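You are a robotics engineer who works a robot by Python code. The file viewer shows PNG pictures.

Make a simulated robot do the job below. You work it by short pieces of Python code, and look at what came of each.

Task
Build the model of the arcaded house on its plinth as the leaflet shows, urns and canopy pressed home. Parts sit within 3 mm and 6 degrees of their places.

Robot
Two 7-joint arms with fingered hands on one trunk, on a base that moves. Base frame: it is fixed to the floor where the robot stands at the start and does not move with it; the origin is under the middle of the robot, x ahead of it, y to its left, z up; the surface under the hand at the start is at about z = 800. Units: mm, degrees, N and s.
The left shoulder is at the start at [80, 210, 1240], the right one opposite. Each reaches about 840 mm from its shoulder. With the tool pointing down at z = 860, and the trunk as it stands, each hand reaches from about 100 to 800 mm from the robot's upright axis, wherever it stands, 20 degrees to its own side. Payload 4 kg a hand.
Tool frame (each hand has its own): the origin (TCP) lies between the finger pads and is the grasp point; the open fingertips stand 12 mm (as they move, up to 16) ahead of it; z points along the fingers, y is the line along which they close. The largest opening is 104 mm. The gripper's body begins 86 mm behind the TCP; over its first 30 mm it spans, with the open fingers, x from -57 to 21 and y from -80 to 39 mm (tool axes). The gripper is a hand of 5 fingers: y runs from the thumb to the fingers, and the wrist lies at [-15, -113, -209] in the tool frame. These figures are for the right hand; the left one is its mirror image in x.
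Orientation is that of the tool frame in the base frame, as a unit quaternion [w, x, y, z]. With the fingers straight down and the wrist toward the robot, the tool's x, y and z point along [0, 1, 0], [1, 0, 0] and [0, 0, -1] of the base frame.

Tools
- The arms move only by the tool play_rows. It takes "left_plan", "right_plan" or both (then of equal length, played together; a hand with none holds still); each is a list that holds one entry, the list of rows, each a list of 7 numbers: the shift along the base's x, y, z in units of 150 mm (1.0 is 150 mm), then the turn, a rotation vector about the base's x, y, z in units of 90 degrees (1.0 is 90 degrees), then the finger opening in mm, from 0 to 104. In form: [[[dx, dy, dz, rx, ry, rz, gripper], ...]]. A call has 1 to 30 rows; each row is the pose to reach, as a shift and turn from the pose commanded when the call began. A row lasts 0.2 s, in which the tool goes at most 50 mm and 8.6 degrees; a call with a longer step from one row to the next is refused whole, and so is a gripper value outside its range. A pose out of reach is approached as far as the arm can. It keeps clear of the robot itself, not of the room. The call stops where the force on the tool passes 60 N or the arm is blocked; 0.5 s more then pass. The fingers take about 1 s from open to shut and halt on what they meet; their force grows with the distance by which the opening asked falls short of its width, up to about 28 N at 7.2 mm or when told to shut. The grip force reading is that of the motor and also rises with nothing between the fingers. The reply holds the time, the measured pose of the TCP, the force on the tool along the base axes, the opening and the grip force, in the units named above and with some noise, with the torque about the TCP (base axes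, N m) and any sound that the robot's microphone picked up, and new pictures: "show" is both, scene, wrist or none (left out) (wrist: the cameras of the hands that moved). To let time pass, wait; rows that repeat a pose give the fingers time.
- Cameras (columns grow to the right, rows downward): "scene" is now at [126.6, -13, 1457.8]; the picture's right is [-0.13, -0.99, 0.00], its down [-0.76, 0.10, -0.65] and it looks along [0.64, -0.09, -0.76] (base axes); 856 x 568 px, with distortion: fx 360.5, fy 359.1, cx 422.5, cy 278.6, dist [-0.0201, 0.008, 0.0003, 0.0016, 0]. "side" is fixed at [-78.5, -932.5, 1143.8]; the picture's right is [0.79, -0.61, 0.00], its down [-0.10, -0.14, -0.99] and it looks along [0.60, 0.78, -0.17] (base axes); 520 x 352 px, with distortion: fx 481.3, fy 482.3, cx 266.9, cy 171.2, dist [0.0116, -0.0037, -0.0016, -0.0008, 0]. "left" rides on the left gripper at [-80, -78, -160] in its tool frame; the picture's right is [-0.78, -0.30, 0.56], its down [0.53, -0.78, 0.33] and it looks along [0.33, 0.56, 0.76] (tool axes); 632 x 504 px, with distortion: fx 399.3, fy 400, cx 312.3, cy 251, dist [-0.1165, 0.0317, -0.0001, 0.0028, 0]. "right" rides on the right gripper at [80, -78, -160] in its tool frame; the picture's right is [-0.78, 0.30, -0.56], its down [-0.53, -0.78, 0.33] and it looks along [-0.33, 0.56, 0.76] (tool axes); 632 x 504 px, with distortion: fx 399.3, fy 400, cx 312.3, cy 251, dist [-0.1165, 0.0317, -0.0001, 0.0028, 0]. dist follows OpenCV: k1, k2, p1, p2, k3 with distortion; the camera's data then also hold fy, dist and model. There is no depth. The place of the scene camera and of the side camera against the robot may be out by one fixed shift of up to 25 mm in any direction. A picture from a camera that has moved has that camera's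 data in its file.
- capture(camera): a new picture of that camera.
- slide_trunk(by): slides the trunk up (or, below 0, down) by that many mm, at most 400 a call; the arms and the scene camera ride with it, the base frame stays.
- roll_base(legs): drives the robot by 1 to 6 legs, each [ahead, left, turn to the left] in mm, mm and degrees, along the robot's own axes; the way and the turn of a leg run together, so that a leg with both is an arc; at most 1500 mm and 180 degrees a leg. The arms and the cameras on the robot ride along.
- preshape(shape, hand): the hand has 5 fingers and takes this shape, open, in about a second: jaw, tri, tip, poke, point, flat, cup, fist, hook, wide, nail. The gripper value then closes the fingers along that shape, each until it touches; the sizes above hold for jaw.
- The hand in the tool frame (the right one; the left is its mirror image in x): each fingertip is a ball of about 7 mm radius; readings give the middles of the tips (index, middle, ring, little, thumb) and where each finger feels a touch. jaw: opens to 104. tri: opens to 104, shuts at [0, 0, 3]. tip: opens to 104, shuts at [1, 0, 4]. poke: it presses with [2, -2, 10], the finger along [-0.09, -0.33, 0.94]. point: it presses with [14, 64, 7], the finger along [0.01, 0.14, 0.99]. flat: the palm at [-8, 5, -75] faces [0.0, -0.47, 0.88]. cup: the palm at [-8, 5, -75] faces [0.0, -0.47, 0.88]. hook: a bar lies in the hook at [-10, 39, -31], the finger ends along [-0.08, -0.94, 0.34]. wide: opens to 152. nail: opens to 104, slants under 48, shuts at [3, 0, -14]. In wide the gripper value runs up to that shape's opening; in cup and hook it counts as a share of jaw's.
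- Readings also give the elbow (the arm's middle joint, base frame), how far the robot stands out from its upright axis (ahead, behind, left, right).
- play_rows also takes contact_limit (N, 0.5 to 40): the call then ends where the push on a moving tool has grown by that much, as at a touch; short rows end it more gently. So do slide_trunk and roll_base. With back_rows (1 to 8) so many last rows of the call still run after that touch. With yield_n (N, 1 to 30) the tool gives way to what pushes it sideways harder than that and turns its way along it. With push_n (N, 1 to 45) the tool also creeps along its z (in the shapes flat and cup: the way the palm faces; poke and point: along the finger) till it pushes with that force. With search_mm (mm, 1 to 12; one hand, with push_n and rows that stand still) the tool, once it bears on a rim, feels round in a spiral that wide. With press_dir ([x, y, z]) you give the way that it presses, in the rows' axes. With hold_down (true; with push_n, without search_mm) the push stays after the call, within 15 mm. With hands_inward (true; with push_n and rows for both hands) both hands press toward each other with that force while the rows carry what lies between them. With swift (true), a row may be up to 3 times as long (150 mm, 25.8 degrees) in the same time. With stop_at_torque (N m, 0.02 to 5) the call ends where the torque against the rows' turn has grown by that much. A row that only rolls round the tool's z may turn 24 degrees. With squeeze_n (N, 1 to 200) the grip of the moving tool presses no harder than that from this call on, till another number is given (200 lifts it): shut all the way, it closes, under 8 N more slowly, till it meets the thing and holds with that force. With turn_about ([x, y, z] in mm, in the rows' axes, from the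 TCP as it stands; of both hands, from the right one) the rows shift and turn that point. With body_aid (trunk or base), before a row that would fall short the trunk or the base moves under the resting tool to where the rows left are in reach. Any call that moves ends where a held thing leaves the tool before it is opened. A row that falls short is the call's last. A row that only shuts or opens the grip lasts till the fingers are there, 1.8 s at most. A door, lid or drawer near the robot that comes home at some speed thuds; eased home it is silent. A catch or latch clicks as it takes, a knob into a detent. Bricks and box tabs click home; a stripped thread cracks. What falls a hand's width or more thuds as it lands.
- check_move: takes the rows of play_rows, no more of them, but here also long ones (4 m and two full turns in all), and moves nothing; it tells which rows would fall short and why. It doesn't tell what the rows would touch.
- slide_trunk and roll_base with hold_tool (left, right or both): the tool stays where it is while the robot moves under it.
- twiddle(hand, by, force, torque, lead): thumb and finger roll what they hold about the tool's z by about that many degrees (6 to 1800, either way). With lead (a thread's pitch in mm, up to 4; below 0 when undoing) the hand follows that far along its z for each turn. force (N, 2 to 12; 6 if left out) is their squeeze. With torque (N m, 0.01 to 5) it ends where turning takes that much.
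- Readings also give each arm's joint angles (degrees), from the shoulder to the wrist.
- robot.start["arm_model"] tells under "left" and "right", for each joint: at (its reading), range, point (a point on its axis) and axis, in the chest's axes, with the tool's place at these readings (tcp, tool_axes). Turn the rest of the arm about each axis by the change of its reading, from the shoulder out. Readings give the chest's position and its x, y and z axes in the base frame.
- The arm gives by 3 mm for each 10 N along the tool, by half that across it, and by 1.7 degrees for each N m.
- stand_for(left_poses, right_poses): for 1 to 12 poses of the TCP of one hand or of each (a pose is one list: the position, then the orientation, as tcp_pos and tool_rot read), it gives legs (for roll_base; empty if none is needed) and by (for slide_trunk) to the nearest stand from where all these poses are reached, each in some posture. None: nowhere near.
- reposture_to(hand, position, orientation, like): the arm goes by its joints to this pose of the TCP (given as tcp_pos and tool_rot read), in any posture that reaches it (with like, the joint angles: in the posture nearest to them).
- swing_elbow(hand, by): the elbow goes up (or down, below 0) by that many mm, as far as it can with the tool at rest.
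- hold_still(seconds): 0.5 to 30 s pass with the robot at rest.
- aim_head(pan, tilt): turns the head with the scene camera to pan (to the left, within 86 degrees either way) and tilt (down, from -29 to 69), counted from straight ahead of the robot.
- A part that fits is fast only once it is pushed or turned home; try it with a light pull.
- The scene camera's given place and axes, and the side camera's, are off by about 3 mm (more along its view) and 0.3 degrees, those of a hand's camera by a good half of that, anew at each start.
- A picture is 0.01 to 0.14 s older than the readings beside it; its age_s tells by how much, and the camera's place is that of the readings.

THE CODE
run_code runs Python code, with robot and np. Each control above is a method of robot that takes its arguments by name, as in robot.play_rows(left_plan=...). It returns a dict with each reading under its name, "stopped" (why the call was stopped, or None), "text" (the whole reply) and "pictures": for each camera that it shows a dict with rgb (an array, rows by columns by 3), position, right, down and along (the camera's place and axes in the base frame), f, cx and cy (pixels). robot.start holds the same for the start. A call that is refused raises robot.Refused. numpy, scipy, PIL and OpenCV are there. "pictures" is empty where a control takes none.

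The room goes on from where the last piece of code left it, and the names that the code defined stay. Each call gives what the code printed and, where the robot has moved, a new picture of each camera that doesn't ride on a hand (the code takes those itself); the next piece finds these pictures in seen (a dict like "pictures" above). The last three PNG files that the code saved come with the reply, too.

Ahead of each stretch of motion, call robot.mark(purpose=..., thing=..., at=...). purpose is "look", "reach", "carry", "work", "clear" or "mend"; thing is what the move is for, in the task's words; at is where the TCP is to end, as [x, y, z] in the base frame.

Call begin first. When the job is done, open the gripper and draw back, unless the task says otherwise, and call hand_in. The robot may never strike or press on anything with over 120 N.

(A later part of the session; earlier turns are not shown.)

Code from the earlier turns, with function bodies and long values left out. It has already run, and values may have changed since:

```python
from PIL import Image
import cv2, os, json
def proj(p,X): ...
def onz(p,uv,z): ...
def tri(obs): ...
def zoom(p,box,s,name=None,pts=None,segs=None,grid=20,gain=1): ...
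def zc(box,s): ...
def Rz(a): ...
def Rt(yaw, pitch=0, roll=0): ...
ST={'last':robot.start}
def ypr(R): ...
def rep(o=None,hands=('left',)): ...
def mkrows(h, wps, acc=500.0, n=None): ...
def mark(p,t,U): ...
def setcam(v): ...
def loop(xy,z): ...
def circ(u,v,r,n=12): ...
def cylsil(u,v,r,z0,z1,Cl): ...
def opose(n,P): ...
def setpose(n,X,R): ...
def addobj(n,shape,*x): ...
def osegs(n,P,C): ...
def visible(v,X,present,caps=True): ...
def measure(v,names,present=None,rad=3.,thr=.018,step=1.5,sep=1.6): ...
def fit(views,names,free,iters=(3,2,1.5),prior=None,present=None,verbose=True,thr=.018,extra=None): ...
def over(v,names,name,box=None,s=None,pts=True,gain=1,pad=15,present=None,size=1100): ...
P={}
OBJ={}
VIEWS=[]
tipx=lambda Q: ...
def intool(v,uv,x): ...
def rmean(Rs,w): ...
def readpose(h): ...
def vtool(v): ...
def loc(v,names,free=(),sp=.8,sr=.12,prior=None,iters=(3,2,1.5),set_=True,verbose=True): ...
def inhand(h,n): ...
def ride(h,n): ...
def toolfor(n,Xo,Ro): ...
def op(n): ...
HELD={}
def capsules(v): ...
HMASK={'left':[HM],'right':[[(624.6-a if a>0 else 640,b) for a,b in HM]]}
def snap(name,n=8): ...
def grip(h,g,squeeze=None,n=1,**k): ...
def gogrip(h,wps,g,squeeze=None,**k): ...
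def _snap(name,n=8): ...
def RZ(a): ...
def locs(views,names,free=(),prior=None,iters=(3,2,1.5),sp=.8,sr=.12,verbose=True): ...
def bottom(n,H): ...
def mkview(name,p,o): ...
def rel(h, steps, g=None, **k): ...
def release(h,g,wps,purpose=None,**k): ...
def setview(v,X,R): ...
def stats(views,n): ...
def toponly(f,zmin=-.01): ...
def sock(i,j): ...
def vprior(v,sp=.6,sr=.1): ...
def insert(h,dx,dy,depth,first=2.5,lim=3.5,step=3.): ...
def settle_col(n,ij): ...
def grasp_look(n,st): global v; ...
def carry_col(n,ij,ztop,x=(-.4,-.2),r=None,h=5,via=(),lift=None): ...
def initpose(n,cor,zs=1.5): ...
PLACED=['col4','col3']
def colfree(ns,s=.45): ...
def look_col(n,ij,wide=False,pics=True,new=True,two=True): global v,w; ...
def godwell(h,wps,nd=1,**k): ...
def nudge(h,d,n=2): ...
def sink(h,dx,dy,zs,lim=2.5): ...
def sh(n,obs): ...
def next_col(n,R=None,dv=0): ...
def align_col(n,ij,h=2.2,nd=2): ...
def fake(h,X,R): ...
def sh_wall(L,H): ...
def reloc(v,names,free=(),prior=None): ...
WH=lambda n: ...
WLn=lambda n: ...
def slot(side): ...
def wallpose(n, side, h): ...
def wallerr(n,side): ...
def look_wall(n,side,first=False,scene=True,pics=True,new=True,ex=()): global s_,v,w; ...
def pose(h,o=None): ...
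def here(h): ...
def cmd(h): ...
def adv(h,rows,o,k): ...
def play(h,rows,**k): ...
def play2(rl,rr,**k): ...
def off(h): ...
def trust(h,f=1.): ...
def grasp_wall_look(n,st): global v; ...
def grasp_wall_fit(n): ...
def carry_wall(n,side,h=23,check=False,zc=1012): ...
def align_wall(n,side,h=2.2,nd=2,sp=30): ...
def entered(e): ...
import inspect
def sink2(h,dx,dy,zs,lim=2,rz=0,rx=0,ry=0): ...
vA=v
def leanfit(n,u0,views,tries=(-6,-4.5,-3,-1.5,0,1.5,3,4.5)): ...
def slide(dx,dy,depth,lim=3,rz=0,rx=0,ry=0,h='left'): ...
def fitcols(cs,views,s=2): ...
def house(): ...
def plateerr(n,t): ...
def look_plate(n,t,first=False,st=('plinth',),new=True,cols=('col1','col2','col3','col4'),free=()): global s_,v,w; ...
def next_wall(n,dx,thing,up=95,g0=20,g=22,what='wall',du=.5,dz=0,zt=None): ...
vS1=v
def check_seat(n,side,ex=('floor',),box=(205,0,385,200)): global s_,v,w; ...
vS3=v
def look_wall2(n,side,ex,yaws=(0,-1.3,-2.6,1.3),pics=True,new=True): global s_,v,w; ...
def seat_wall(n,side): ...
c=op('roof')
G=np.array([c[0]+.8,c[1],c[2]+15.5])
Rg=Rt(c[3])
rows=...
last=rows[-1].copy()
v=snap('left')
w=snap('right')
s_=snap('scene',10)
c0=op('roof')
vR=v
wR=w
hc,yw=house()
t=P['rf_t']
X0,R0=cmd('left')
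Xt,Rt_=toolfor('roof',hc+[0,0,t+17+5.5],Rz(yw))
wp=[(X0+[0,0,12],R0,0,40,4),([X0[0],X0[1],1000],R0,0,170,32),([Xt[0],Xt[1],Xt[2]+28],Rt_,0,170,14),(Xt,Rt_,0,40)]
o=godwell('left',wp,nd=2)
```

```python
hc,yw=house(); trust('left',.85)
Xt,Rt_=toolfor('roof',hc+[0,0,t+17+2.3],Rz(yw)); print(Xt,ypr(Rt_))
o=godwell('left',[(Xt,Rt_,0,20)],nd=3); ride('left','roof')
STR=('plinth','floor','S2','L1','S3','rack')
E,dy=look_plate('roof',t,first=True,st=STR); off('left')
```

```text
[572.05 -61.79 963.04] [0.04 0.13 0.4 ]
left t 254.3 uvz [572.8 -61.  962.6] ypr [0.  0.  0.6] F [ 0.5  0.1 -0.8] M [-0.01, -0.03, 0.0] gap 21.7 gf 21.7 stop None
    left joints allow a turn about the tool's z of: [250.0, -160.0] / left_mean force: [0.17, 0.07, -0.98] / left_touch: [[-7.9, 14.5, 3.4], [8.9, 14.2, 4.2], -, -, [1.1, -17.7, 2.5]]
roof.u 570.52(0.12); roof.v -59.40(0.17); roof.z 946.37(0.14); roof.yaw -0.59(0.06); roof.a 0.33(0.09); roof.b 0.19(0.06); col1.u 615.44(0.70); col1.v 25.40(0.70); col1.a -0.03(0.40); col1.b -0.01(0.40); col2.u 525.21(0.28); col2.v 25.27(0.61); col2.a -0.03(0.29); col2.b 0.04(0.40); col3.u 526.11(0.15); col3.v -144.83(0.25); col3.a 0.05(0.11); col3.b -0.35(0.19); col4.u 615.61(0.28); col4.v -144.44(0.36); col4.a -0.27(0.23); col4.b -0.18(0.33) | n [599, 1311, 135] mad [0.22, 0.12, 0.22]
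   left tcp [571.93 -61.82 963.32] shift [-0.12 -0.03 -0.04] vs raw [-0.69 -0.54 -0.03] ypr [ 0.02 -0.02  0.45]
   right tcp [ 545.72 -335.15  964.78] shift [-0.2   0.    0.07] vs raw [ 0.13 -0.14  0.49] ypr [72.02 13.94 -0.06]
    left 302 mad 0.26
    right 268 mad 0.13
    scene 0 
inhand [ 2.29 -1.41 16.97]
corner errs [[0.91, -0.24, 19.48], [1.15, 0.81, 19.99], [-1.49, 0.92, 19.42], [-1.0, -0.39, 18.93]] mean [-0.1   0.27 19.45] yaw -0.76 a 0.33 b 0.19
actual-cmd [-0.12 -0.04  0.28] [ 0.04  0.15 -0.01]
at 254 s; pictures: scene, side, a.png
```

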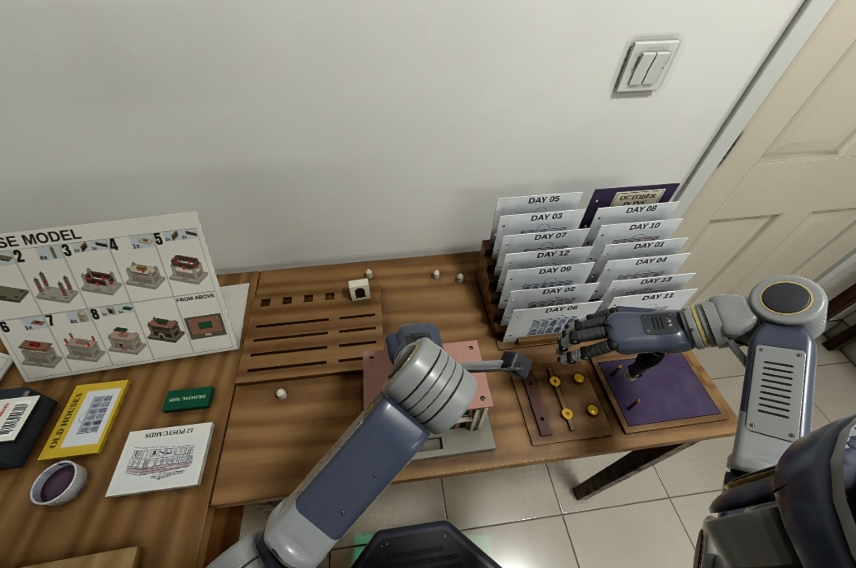

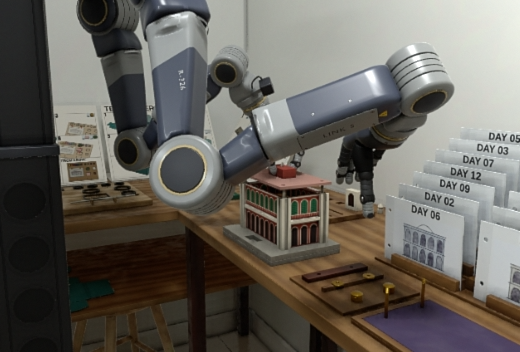

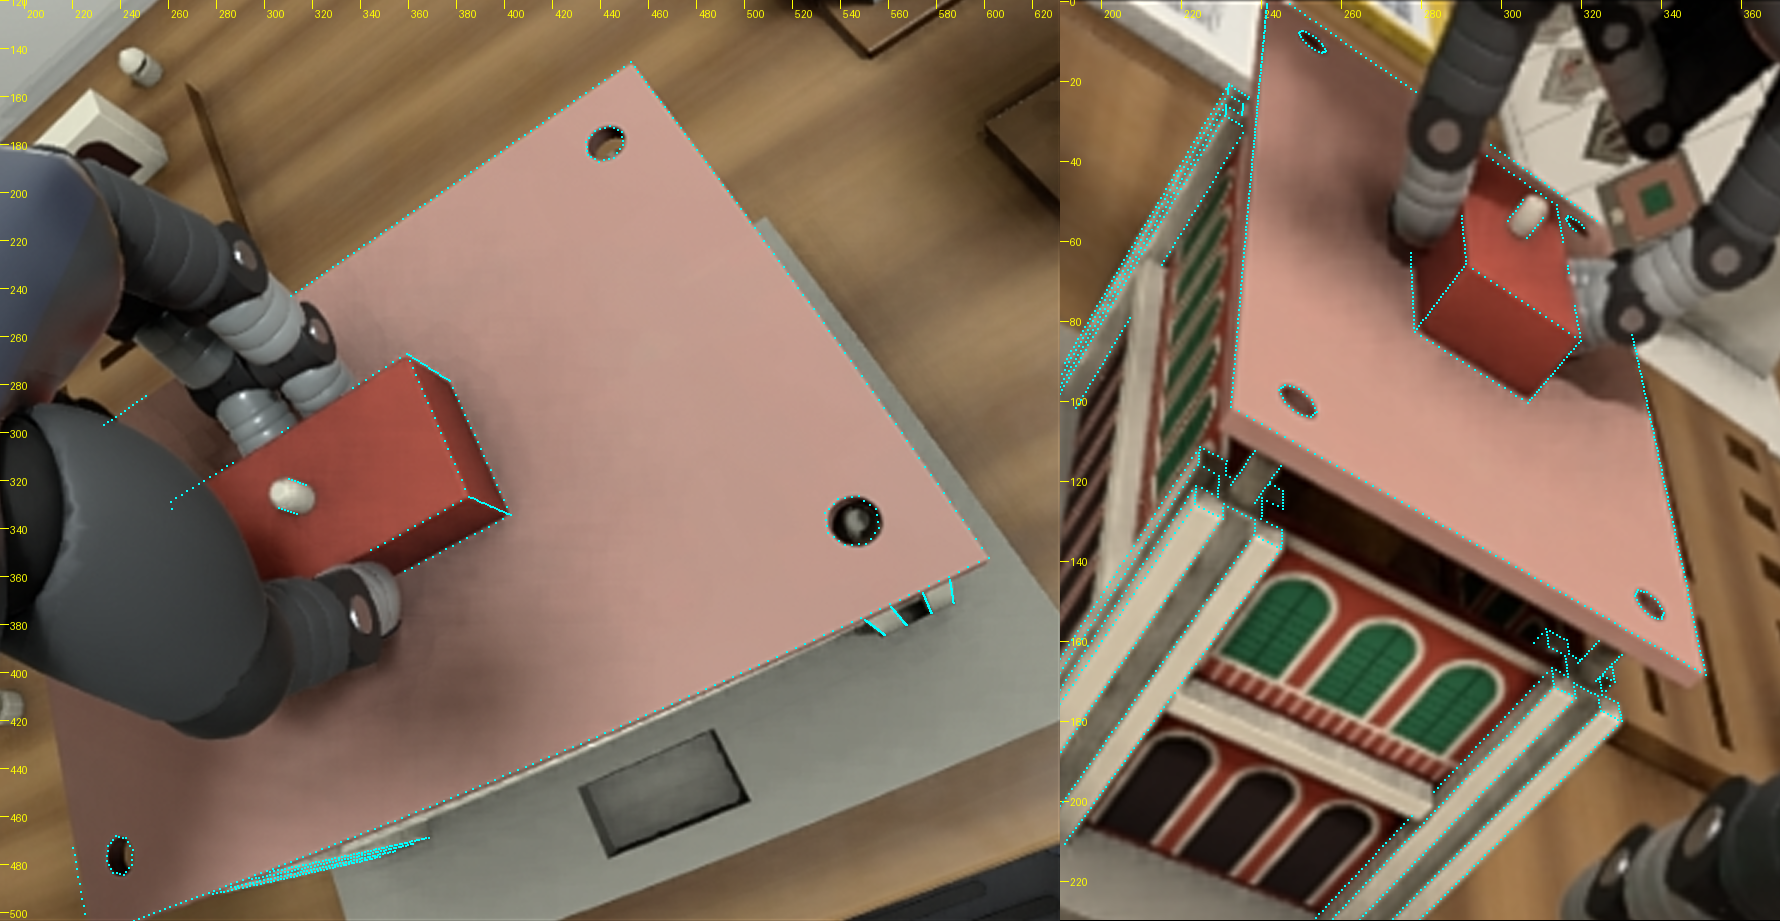

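```python
o=sink2('left',0,-.2,[0,.4,1.2,2.2,3.4,4.8,6.4,8.2,10],lim=2,rz=.75,ry=-.25,rx=-.1)
E,dy=look_plate('roof',t,first=True,st=STR); off('left')
```

```text
left t 256.5 uvz [573.1 -60.9 952.2] ypr [0.5 0.4 0.4] F [-0.3  0.  -0.1] M [-0.01, 0.03, 0.02] gap 21.7 gf 22.2 stop None
    left joints allow a turn about the tool's z of: [250.0, -160.0] / left_touch: [[-7.7, 13.8, 4.3], [9.0, 14.0, 4.2], -, -, [0.4, -18.0, 3.6]]
roof.u 570.73(0.11); roof.v -58.41(0.16); roof.z 937.16(0.14); roof.yaw -0.04(0.06); roof.a -0.04(0.10); roof.b 0.13(0.06); col1.u 615.44(0.70); col1.v 25.40(0.70); col1.a -0.03(0.40); col1.b -0.01(0.40); col2.u 525.20(0.29); col2.v 25.31(0.68); col2.a -0.05(0.30); col2.b 0.04(0.40); col3.u 526.15(0.15); col3.v -144.85(0.23); col3.a 0.06(0.11); col3.b -0.31(0.18); col4.u 615.70(0.31); col4.v -144.49(0.41); col4.a -0.23(0.24); col4.b -0.16(0.33) | n [617, 1274, 142] mad [0.25, 0.13, 0.23]
   left tcp [572.08 -60.81 954.08] shift [-0.29  0.03 -0.12] vs raw [-0.71  0.25  1.24] ypr [0.58 0.35 0.42]
   right tcp [ 545.83 -335.17  964.71] shift [ 0.07 -0.08  0.04] vs raw [ 0.3  -0.16  0.42] ypr [72.01 13.95 -0.03]
    left 308 mad 0.27
    right 276 mad 0.15
    scene 5 mad 1.07
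inhand [ 2.29 -1.42 16.93]
corner errs [[0.36, 1.17, 10.47], [0.6, 1.33, 10.4], [-0.48, 1.48, 10.0], [-0.02, 1.06, 10.1]] mean [ 0.11  1.26 10.24] yaw -0.23 a -0.04 b 0.13
actual-cmd [0.02 1.18 1.04] [ 0.12  0.04 -0.2 ]
at 257 s; pictures: scene, side, a.png
```

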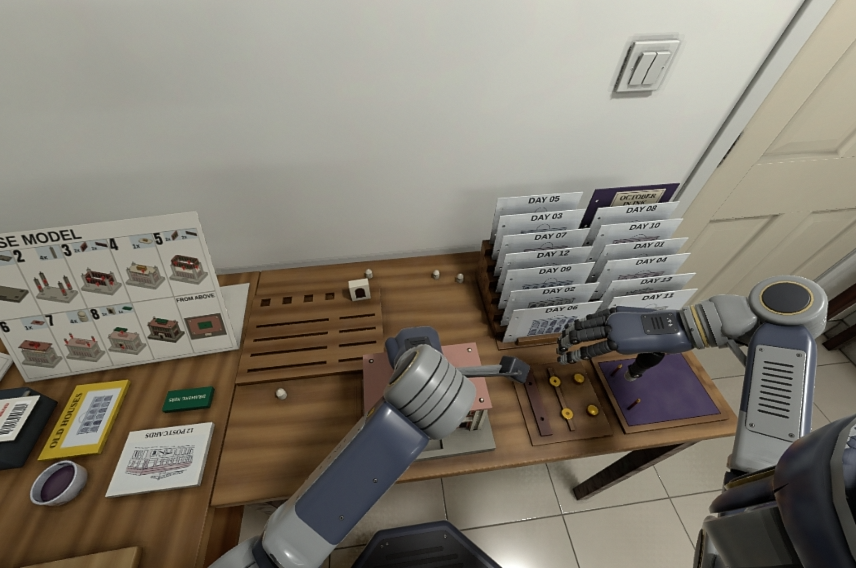

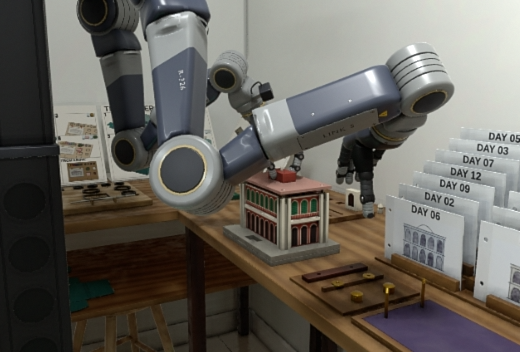

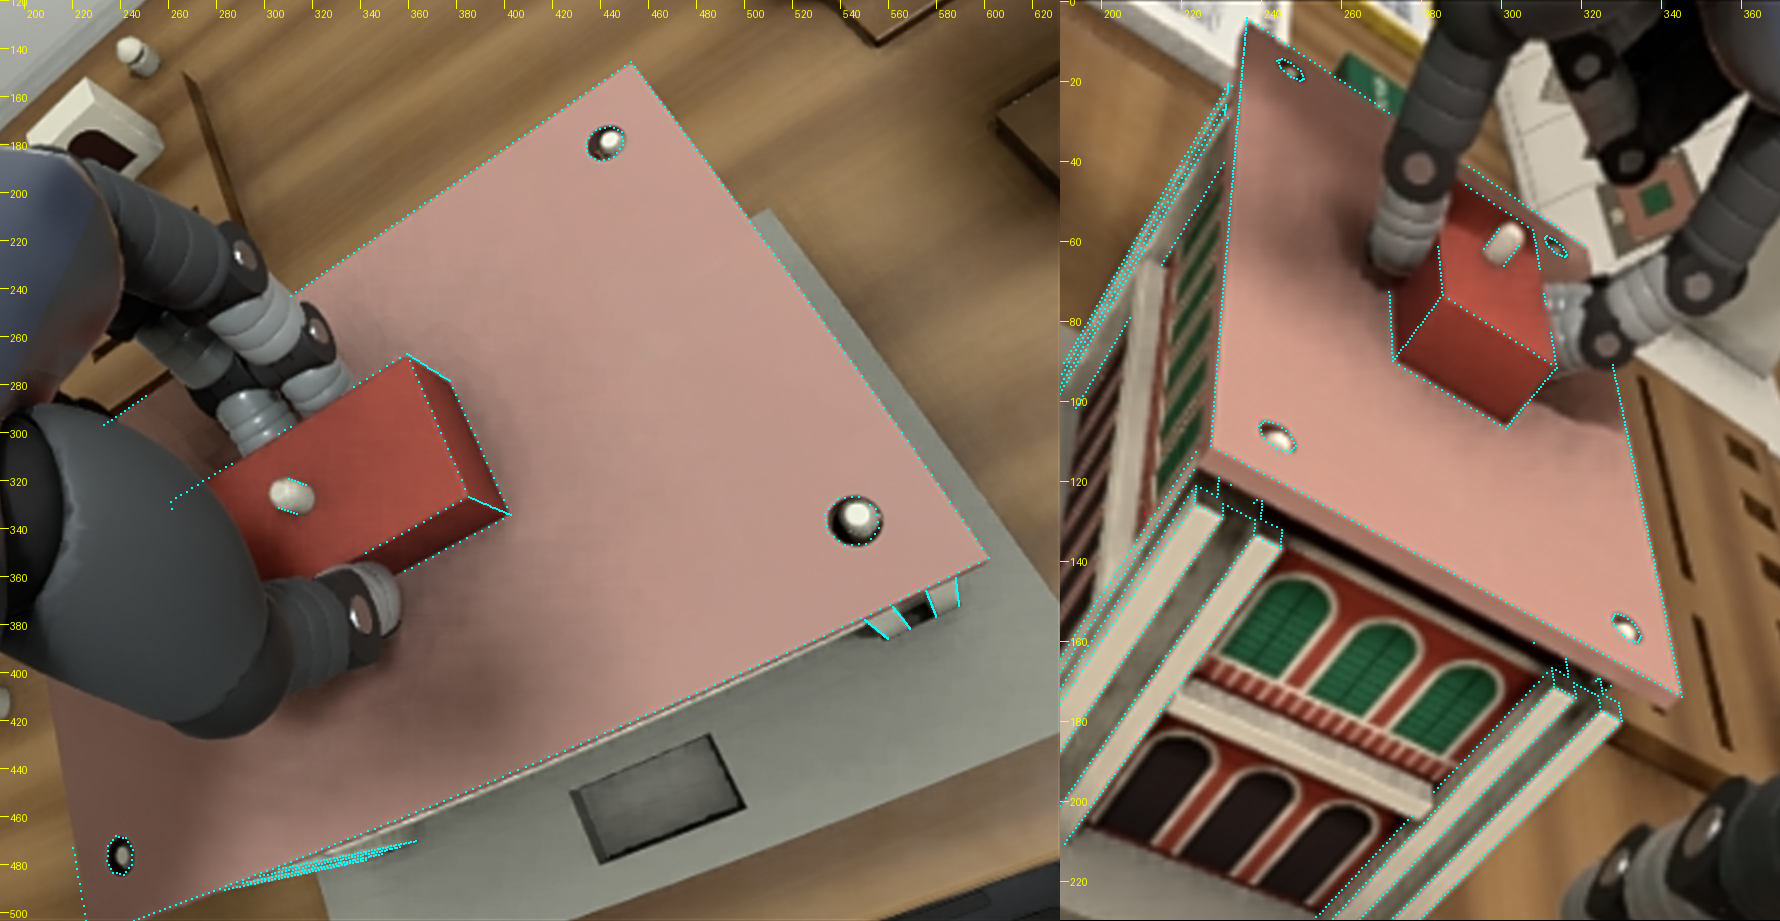

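```python
o=rel('left',[(0,-1.1*min(1,z/3),-z,0,0,.2) for z in (1.5,4,6.5,8.3,9.3,10.1,10.8)],contact_limit=2.5)
E,dy=look_plate('roof',t,st=STR); off('left')
```

```text
left t 258.2 uvz [571.5 -60.6 943.1] ypr [1.1 0.4 0.4] F [0.1 0.3 0.7] M [0.0, 0.0, -0.01] gap 21.7 gf 21.8 stop None
    left joints allow a turn about the tool's z of: [250.0, -160.0] / left_touch: [[-8.0, 13.8, 3.7], [9.1, 14.1, 3.9], -, -, [0.8, -17.5, 2.9]]
roof.u 570.22(0.11); roof.v -59.20(0.15); roof.z 927.16(0.16); roof.yaw 0.25(0.06); roof.a 0.12(0.10); roof.b -0.02(0.07); col1.u 615.59(0.49); col1.v 25.34(0.67); col1.a -0.02(0.40); col1.b -0.01(0.40); col2.u 525.43(0.19); col2.v 25.26(0.68); col2.a 0.06(0.23); col2.b 0.06(0.40); col3.u 526.18(0.16); col3.v -144.97(0.21); col3.a 0.12(0.11); col3.b -0.21(0.14); col4.u 615.68(0.22); col4.v -144.72(0.19); col4.a -0.11(0.24); col4.b -0.07(0.33) | n [593, 1126, 147] mad [0.19, 0.12, 0.24]
   left tcp [571.65 -61.59 943.92] shift [-0.29  0.02 -0.02] vs raw [-0.44 -0.97  0.77] ypr [1.03 0.32 0.43]
   right tcp [ 545.62 -335.04  964.62] shift [ 0.08  0.02 -0.41] vs raw [ 0.13 -0.02  0.26] ypr [72.02 13.96 -0.07]
    left 298 mad 0.24
    right 263 mad 0.20
    scene 8 mad 0.60
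inhand [ 2.3  -1.48 16.77]
corner errs [[-0.76, 0.66, 0.11], [-0.59, 0.34, 0.3], [-0.6, 0.57, 0.36], [-0.1, 0.72, 0.2]] mean [-0.51  0.57  0.24] yaw 0.12 a 0.12 b -0.02
actual-cmd [-0.41  1.5   1.68] [0.12 0.06 0.04]
at 258 s; pictures: scene, side, a.png
```

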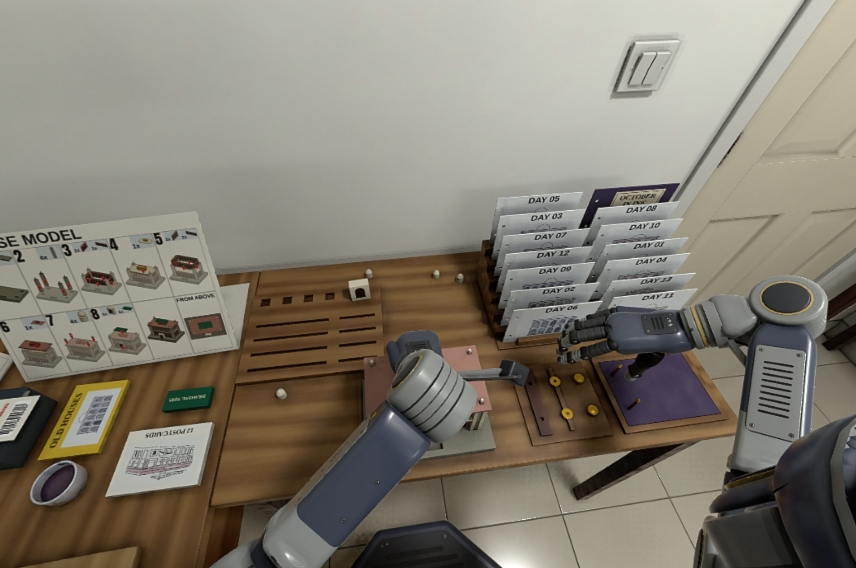

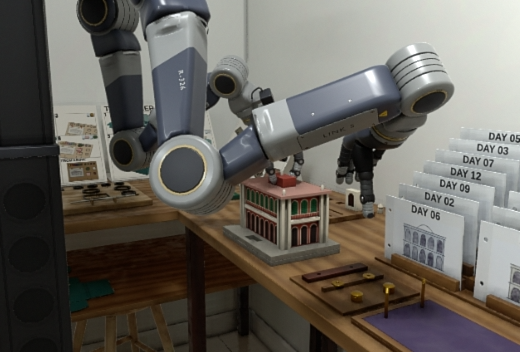

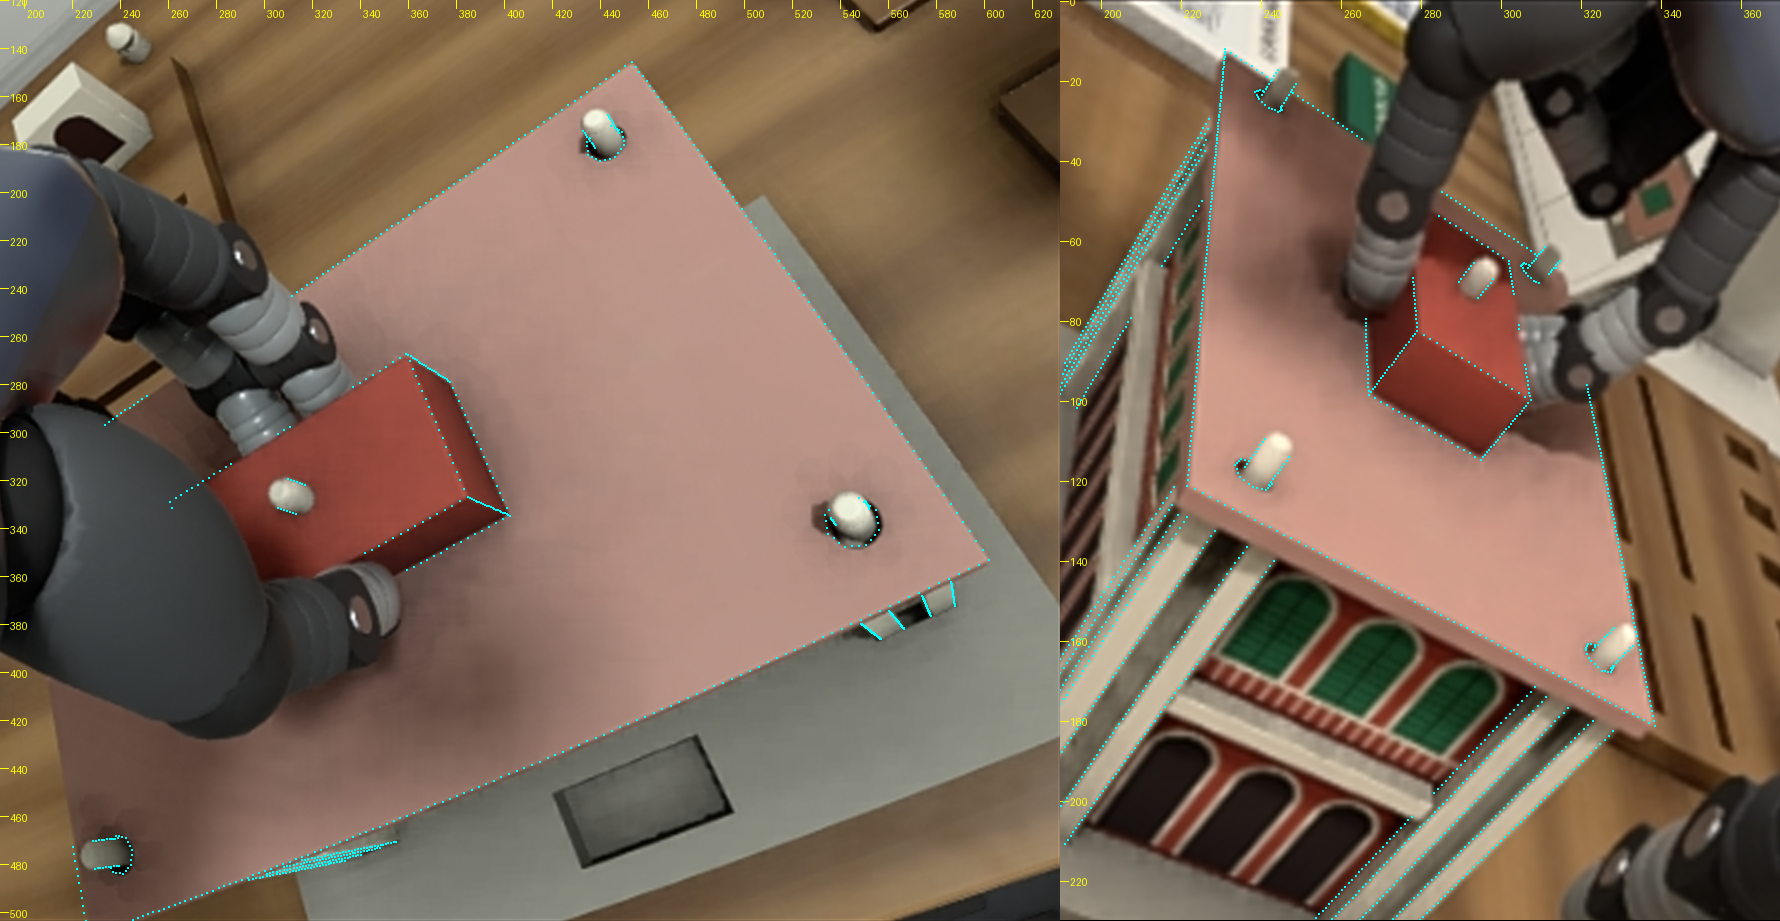

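```python
URN={'A':np.array([630,212,799.]),'B':np.array([923,34,799.]),'C':np.array([890,-131,799.]),'D':np.array([862,-184,799.])}
tiles=[]
for x,nm,k in ((vA,'vA','A'),(w,'w','A'),(wR,'wR','A'),(vS3,'vS3','B'),(vS1,'vS1','B'),(v,'v','B'),(vR,'vR','C'),(vR,'vR','D')):
    c=proj(x,URN[k]+[0,0,14])[0]; b=(int(c[0])-28,int(c[1])-28,int(c[0])+28,int(c[1])+28); print(nm,k,b)
    tiles.append(zoom(x,b,8,grid=10))
I=Image.new('RGB',(448*4,448*2))
for i,t_ in enumerate(tiles): I.paste(t_,(448*(i%4),448*(i//4)))
I.save('a.png')
sd=snap('side',10); zoom(sd,(180,140,420,300),5,'b.png')
```

```text
vA A (370, 423, 426, 479)
w A (235, 40, 291, 96)
wR A (235, 40, 291, 96)
vS3 B (274, 103, 330, 159)
vS1 B (252, 54, 308, 110)
v B (213, 111, 269, 167)
vR C (249, 82, 305, 138)
vR D (321, 53, 377, 109)
at 258 s; pictures: a.png, b.png
```

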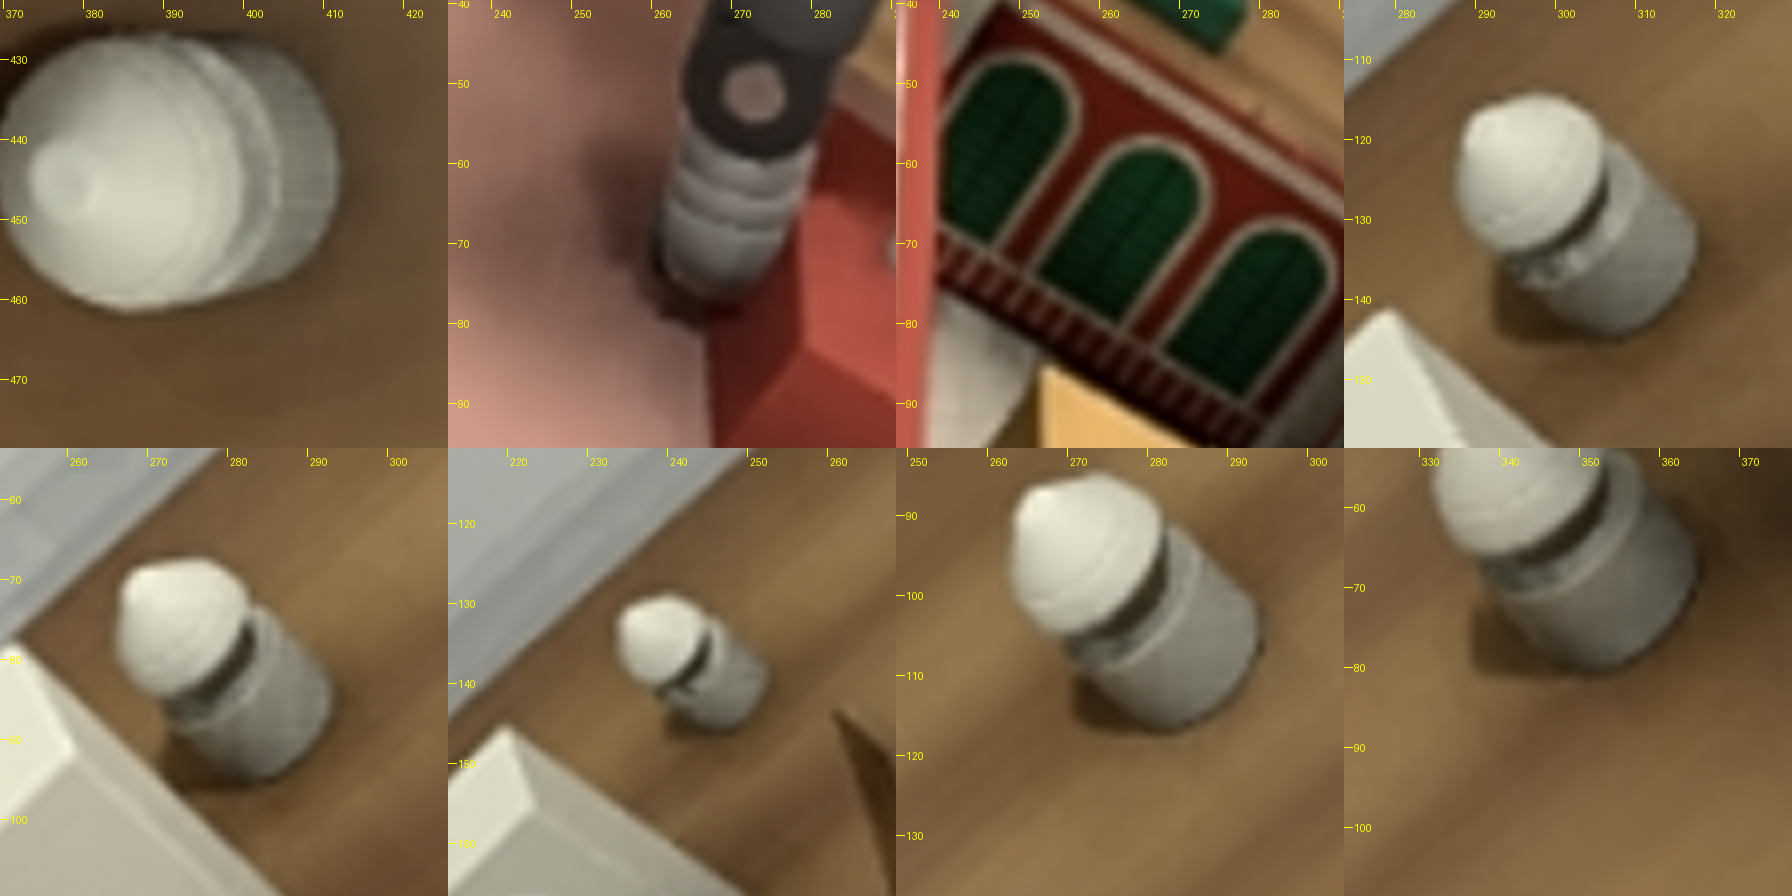

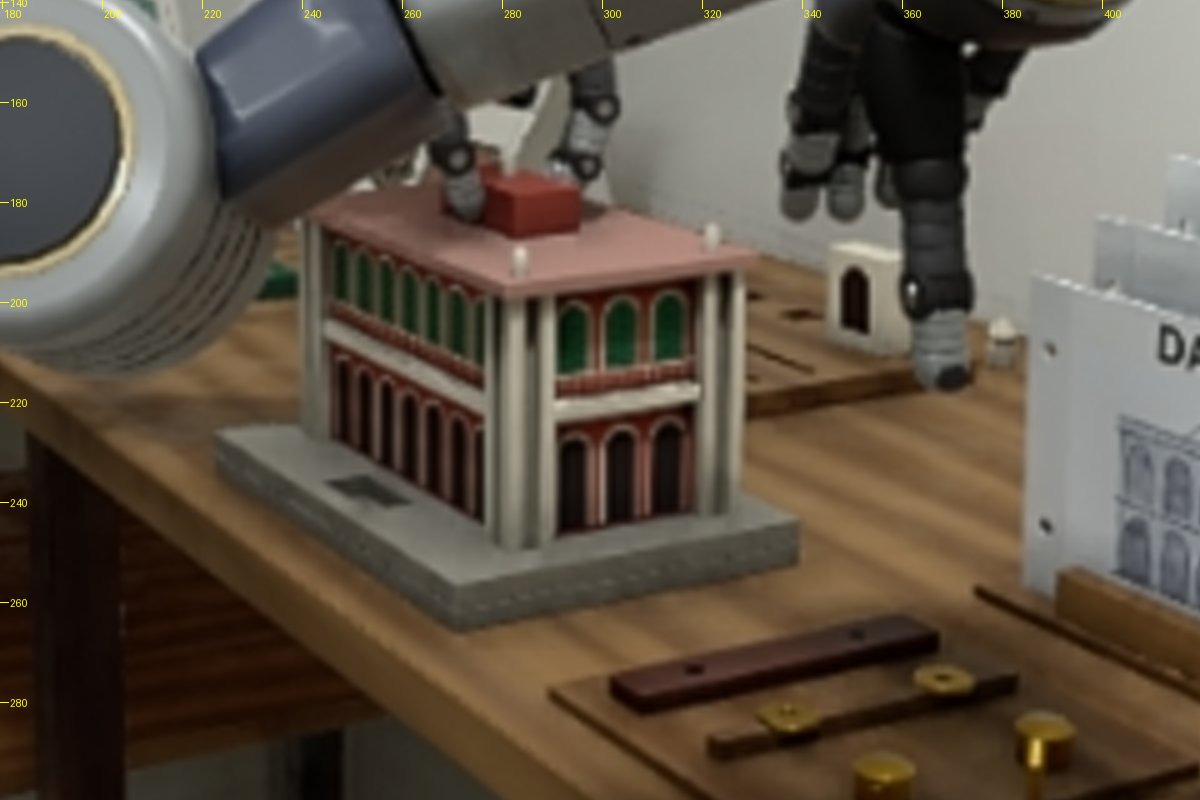

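```python
for k in ('porch','col1','roof'):
    f_=OBJ[k]; print(k,type(f_))
    r_=(f_ if callable(f_) else f_['shape'] if isinstance(f_,dict) else f_[0])(P,np.array([-200,50,200.]))
    print(type(r_),len(r_)); 
    for a in r_: print('  ',type(a),len(a),a[0] if len(a) else None)
print(cylsil(0,0,8,0,10,np.array([-200,50,200.])))
print(circ(0,0,4)[:2], loop(circ(0,0,4),0)[:1])
print(v['ms'][0]); print(HMASK.keys(), [np.array(m).shape for m in HMASK['left']])
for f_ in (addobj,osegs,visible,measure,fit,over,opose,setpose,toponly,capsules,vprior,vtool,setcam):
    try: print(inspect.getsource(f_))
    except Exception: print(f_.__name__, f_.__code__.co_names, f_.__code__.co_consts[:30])
```

```text
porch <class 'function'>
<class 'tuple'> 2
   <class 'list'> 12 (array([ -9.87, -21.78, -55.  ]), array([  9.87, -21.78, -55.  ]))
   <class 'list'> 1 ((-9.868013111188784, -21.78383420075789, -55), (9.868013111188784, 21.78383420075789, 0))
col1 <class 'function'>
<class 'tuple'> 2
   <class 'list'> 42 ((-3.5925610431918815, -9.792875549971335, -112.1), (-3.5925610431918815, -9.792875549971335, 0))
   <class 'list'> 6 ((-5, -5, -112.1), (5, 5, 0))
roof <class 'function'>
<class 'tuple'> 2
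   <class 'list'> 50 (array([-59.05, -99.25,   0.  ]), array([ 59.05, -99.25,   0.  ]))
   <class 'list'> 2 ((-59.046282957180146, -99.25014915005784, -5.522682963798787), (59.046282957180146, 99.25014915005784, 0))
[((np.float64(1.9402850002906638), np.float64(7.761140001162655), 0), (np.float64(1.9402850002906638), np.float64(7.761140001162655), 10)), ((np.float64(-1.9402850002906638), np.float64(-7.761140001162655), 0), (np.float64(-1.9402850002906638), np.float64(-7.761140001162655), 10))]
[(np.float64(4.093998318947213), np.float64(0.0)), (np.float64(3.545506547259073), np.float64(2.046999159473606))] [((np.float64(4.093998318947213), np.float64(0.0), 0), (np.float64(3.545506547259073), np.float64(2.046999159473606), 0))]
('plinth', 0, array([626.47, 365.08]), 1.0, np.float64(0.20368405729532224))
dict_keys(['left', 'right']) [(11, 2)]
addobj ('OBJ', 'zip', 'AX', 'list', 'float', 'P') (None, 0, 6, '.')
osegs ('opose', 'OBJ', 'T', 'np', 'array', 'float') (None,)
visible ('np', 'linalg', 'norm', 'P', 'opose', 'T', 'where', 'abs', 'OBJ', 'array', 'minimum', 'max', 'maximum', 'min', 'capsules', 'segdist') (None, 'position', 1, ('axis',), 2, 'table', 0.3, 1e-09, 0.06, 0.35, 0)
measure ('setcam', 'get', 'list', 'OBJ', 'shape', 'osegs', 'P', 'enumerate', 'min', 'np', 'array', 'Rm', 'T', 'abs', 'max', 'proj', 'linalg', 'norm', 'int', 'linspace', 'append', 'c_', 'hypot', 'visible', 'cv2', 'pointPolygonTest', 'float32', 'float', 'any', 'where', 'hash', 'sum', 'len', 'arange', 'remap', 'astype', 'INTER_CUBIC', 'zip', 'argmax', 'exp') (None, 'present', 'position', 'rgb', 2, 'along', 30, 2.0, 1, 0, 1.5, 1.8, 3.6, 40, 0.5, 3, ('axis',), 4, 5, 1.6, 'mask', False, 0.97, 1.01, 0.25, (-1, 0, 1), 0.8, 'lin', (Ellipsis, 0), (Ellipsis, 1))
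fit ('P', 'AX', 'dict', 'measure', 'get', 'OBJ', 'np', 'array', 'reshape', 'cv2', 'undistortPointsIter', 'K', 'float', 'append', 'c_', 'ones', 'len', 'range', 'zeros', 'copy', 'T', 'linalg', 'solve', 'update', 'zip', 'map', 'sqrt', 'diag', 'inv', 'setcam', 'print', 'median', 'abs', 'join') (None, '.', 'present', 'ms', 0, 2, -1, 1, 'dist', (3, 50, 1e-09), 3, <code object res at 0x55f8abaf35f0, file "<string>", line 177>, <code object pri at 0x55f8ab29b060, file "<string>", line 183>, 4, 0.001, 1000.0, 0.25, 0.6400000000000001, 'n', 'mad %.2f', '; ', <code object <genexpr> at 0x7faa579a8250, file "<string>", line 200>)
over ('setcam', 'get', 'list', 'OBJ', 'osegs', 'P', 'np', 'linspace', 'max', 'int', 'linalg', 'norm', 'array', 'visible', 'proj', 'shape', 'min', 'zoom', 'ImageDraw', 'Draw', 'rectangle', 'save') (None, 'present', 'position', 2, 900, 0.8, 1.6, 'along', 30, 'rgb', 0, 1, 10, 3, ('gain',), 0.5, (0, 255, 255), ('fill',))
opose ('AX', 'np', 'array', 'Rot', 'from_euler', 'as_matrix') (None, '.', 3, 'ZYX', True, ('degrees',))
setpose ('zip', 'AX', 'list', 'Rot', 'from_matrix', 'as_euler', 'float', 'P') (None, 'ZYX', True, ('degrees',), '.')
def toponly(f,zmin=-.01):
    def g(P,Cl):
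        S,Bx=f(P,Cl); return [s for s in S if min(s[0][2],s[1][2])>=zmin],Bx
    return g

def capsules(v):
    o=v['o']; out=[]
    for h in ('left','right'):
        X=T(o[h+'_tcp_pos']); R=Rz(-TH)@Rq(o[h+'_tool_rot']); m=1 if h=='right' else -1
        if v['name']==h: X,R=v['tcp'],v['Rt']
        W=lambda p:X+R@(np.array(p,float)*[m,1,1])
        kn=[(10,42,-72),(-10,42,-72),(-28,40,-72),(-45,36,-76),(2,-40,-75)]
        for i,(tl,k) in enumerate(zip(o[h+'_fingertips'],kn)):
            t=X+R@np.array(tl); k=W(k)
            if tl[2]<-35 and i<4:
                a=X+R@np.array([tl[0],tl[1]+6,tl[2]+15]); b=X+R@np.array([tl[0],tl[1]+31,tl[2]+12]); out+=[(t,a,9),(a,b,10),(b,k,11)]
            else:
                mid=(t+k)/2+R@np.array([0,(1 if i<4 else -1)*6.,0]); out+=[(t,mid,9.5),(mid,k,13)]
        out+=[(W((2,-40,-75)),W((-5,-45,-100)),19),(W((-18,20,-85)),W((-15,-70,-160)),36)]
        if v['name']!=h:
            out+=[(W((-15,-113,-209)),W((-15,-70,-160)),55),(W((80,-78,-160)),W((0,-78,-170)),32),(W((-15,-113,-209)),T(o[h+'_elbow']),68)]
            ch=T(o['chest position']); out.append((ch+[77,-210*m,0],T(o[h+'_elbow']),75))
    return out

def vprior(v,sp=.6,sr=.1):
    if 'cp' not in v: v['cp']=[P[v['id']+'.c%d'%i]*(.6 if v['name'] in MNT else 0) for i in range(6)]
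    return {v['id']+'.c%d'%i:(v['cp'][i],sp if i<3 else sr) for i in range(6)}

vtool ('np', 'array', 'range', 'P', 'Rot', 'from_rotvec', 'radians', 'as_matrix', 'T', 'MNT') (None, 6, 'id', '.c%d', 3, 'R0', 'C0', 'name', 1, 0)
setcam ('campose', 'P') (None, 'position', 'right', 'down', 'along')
at 258 s; pictures: none, as the robot has not moved
```

```python
P.update(ub_r=7.8,ub_h=14.,uh_z0=18.5,uh_r0=6.,uh_z1=21.,uh_r1=7.8,uh_z2=23.5,uh_r2=7.6,uh_z3=31.,uh_r3=2.5)
def sh_urn(P,Cl):
    Cl=np.array(Cl,float); d=Cl-[0,0,15]; d/=np.linalg.norm(d); e1=np.cross([0,0,1],d); e1/=np.linalg.norm(e1); e2=np.cross(d,e1); az=np.arctan2(Cl[1],Cl[0])
    S=list(cylsil(0,0,P['ub_r'],.6,P['ub_h']-.5,Cl)); r=P['ub_r']*1.003
    a=az+np.radians(np.linspace(-80,80,11)); pts=[(r*np.cos(t),r*np.sin(t),.35) for t in a]; S+=list(zip(pts[:-1],pts[1:]))
    pr=np.array([(P['uh_z%d'%i],P['uh_r%d'%i]) for i in range(4)])
    for t in np.radians(np.arange(-30,211,12)):
        n=e1*np.cos(t)+e2*np.sin(t); h=np.hypot(n[0],n[1]); sc=pr[:,1]*h+pr[:,0]*n[2]; wv=np.exp((sc-sc.max())/.08); wv/=wv.sum(); z,rr=wv@pr
        p=np.array([rr*n[0]/h,rr*n[1]/h,z]); tg=np.cross(n,d); S.append((p-tg*.75,p+tg*.75))
    return S,[((-4.5,-4.5,0.5),(4.5,4.5,13)),((-4,-4,19),(4,4,24))]
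for k,u_ in URN.items(): addobj('u'+k,sh_urn,u_[0],u_[1],P['table']+.2,0,0,0)
# hand-picked tops for a start
def Z(b): return zc(b,8)
tops={'A':[(vA,Z((370,423))(62,183))],'B':[(vS3,Z((274,103))(1490-1344,125)),(vS1,Z((252,54))(145,590-448))],'C':[(vR,Z((249,82))(1038-896,505-448))],'D':[(vR,np.array([338.8,50.5]))]}
for k,L in tops.items():
    for x,uv in L:
        setcam(x); print(k,[np.round(onz(x,uv,zz),1).ravel()[:2] for zz in (828,831,834)])
setcam(vS3); setcam(vS1); print(tri([(x,uv) for x,uv in tops['B']]))
```

```text
A [array([634.7, 214.4]), array([634.3, 213. ]), array([634. , 211.6])]
B [array([924.5,  32.8]), array([920.5,  31.9]), array([916.5,  30.9])]
B [array([922.8,  33.5]), array([917.6,  32.5]), array([912.4,  31.5])]
C [array([ 896.6, -135.4]), array([ 891.7, -136.4]), array([ 886.8, -137.5])]
D [array([ 873.8, -190.4]), array([ 869.3, -190.3]), array([ 864.9, -190.3])]
(array([931.3 ,  34.73, 822.98]), [array([-0.4,  0.2]), array([ 0.3, -0.2])])
at 258 s; pictures: none, as the robot has not moved
```

```python
P.update({'uA.u':634.3,'uA.v':213.,'uB.u':921.,'uB.v':32.5,'uC.u':892.,'uC.v':-136.3,'uD.u':869.5,'uD.v':-190.3})
UN=['uA','uB','uC','uD']
s_=snap('scene',16); locs([s_],['plinth','rack','roof','porch'],verbose=False)
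# views whose place is well known
cand=[x for x in VIEWS if x['name']=='left' and 'ms' in x and len(x['ms'])>300]
def sees(x,n):
    c=proj(x,op(n)[:3]+[0,0,15])[0]; d=op(n)[:3]-x['position']
    return 15<c[0]<617 and 15<c[1]<489 and d@x['along']>0 and cv2.pointPolygonTest(np.float32(x['mask']),(float(c[0]),float(c[1])),True)<-25 if 'mask' in x else False
for n in UN: print(n,[(x['id'],np.round(x['tcp']).astype(int).tolist()) for x in cand if sees(x,n)][-40:])
```

```text
uA [('v0', [448, 253, 1058]), ('v3', [685, 165, 1108]), ('v12', [683, 166, 1109]), ('v88', [616, -59, 994]), ('v120', [547, 196, 823])]
uB [('v3', [685, 165, 1108]), ('v12', [683, 166, 1109]), ('v39', [526, 25, 929]), ('v41', [532, 25, 925]), ('v43', [529, 26, 923]), ('v45', [530, 26, 913]), ('v49', [618, 25, 929]), ('v51', [618, 25, 924]), ('v53', [616, 25, 912]), ('v57', [728, 53, 901]), ('v88', [616, -59, 994]), ('v94', [617, -58, 970]), ('v97', [616, -58, 962]), ('v105', [525, -58, 990]), ('v108', [528, -60, 967]), ('v111', [526, -59, 968]), ('v122', [574, -62, 950]), ('v125', [573, -61, 947]), ('v128', [572, -61, 938]), ('v131', [572, -61, 893]), ('v169', [615, -60, 983]), ('v172', [615, -60, 963]), ('v178', [618, -58, 956]), ('v181', [616, -59, 948]), ('v188', [526, -58, 985]), ('v191', [527, -62, 965]), ('v203', [574, -65, 966]), ('v206', [572, -62, 963]), ('v209', [572, -61, 954]), ('v212', [572, -62, 944])]
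uC [('v3', [685, 165, 1108]), ('v12', [683, 166, 1109]), ('v15', [617, -145, 931]), ('v18', [615, -146, 924]), ('v20', [616, -144, 911]), ('v24', [524, -145, 930]), ('v26', [526, -144, 926]), ('v28', [526, -144, 926]), ('v30', [527, -145, 922]), ('v32', [526, -145, 922]), ('v34', [527, -144, 923]), ('v36', [527, -146, 913]), ('v57', [728, 53, 901]), ('v88', [616, -59, 994]), ('v94', [617, -58, 970]), ('v97', [616, -58, 962]), ('v105', [525, -58, 990]), ('v108', [528, -60, 967]), ('v111', [526, -59, 968]), ('v122', [574, -62, 950]), ('v125', [573, -61, 947]), ('v128', [572, -61, 938]), ('v131', [572, -61, 893]), ('v169', [615, -60, 983]), ('v172', [615, -60, 963]), ('v178', [618, -58, 956]), ('v181', [616, -59, 948]), ('v188', [526, -58, 985]), ('v191', [527, -62, 965]), ('v200', [722, -110, 821]), ('v203', [574, -65, 966]), ('v206', [572, -62, 963]), ('v209', [572, -61, 954]), ('v212', [572, -62, 944])]
uD [('v15', [617, -145, 931]), ('v18', [615, -146, 924]), ('v20', [616, -144, 911]), ('v24', [524, -145, 930]), ('v26', [526, -144, 926]), ('v28', [526, -144, 926]), ('v30', [527, -145, 922]), ('v32', [526, -145, 922]), ('v34', [527, -144, 923]), ('v36', [527, -146, 913]), ('v88', [616, -59, 994]), ('v94', [617, -58, 970]), ('v97', [616, -58, 962]), ('v105', [525, -58, 990]), ('v108', [528, -60, 967]), ('v111', [526, -59, 968]), ('v122', [574, -62, 950]), ('v125', [573, -61, 947]), ('v128', [572, -61, 938]), ('v169', [615, -60, 983]), ('v172', [615, -60, 963]), ('v178', [618, -58, 956]), ('v181', [616, -59, 948]), ('v188', [526, -58, 985]), ('v191', [527, -62, 965]), ('v200', [722, -110, 821]), ('v203', [574, -65, 966]), ('v206', [572, -62, 963]), ('v209', [572, -61, 954]), ('v212', [572, -62, 944])]
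at 258 s; pictures: none, as the robot has not moved
```

```python
VD={x['id']:x for x in VIEWS}
use={'uA':[vA,VD['v88'],VD['v3']],'uB':[vS3,vS1,VD['v57'],VD['v94'],VD['v212'],VD['v3']],'uC':[vR,VD['v57'],VD['v20'],VD['v94'],VD['v212'],VD['v3']],'uD':[vR,VD['v20'],VD['v94'],VD['v212']]}
shp=['ub_r','uh_z1','uh_r1','uh_z2','uh_r2','uh_z3','uh_r3','uh_z0','uh_r0']
for n in UN:
    fit(use[n],[n],[n+'.u',n+'.v'],iters=(5,4,3,2),present=[n],verbose=True)
allv=list({x['id']:x for L in use.values() for x in L}.values())
for x in allv: x['present']=UN+['porch']
fit(allv,UN,[n+k for n in UN for k in ('.u','.v')]+shp,iters=(3,2.5,2,1.5),prior={k:(P[k],1.5) for k in shp},present=UN+['porch'])
def urntiles(L,name='a.png',r=28):
    I=Image.new('RGB',(448*4,448*((len(L)+3)//4)))
    for i,(x,n) in enumerate(L):
        X,R=opose(n,P); c=proj(x,X+R@[0,0,15])[0]; b=(int(c[0])-r,int(c[1])-r,int(c[0])+r,int(c[1])+r)
        I.paste(over(x,[n],None,box=b,s=224/r,present=[n]),(448*(i%4),448*(i//4)))
    I.save(name)
urntiles([(vA,'uA'),(VD['v88'],'uA'),(vS3,'uB'),(vS1,'uB'),(VD['v212'],'uB'),(vR,'uC'),(vR,'uD'),(VD['v94'],'uD')])
```

```text
Traceback (most recent call last):
  File "code134", line 5, in <module>
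    fit(use[n],[n],[n+'.u',n+'.v'],iters=(5,4,3,2),present=[n],verbose=True)
    ~~~^^^^^^^^^^^^^^^^^^^^^^^^^^^^^^^^^^^^^^^^^^^^^^^^^^^^^^^^^^^^^^^^^^^^^
ValueError: need at least one array to concatenate
at 258 s; pictures: none, as the robot has not moved
```

```python
def urntiles(L,name='a.png',r=28):
    I=Image.new('RGB',(448*4,448*((len(L)+3)//4)))
    for i,(x,n) in enumerate(L):
        X,R=opose(n,P); c=proj(x,X+R@[0,0,15])[0]; b=(int(c[0])-r,int(c[1])-r,int(c[0])+r,int(c[1])+r)
        S=osegs(n,P,x['position']); I.paste(zoom(x,b,224/r,segs=S,grid=10),(448*(i%4),448*(i//4)))
    I.save(name)
urntiles([(vA,'uA'),(VD['v88'],'uA'),(vS3,'uB'),(vS1,'uB'),(VD['v212'],'uB'),(vR,'uC'),(vR,'uD'),(VD['v94'],'uD')])
import dis,io
b=io.StringIO(); dis.dis(measure,file=b); txt=b.getvalue().split('\n')
print(' '.join(l.split('(')[-1].rstrip(')') if '(' in l else '' for l in txt[:520]).replace('  ',' ')[:3500])
```

```text
setcam + NULL v  present  to L1 v get + NULL|self 'present'  to L1 list + NULL OBJ present, v 'position' C rows v 'rgb' shape None 2  Hh, Ww names  to L12 n osegs + NULL n P C S enumerate + NULL S  to L11 k A, Bq min + NULL A, C - v 'along' @ Bq, C - v 'along' @ 30 < to L4 to L3 np array + NULL|self A, Bq  C - Rm + NULL v T @ c np abs + NULL|self c None None None 2  c None None 2 None  / max + NULL|self 2.0 > to L5 to L3 proj + NULL v, A Bq  q np linalg norm + NULL|self q 1 q 0 - Lp Lp 1.5 < to L6 to L3 min + NULL 1.8 Lp 2 / Lp / mg int + NULL min + NULL max + NULL 1 Lp 3.6 - step / 1 + 40  m m 1 > to L7 np linspace + NULL|self mg 1 mg - m to L8 0.5  to L10 t rows append + NULL|self n, k A, Bq A - t * + Bq, A - np linalg norm + NULL|self Bq, A - /  to L9  to L3   to L2   rows to L13  np array + NULL|self rows r   to L16 r r 2  to L15  r X np array + NULL|self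 rows r   to L20 r r 3  to L19  r Dd proj + NULL v X q proj + NULL v X Dd 0.5 * + q - tg tg np linalg norm + NULL|self tg 1 'axis', None None None  /= tg np c_ tg None None 1  tg None None 0   nr X C - Rm + NULL v T @ c q None None 0  4 > q None None 0  Ww 5 - < & q None None 1  4 > & q None None 1  Hh 5 - < & np hypot + NULL|self c None None 0  c None None 1  c None None 2  / 1.6 < & visible + NULL v X present & ok v get + NULL|self 'mask'  to L27 poly ok np array + NULL|self q a b   to L25 a b cv2 pointPolygonTest + NULL|self np float32 + NULL|self poly float + NULL a float + NULL b  False 0 < to L24  b a &= ok to L22   ok any + NULL|self  to L28  np where + NULL|self ok 0 idx np array + NULL|self idx i   to L31 i hash + NULL rows i 0 rows i 1   to L30
at 258 s; pictures: a.png
```

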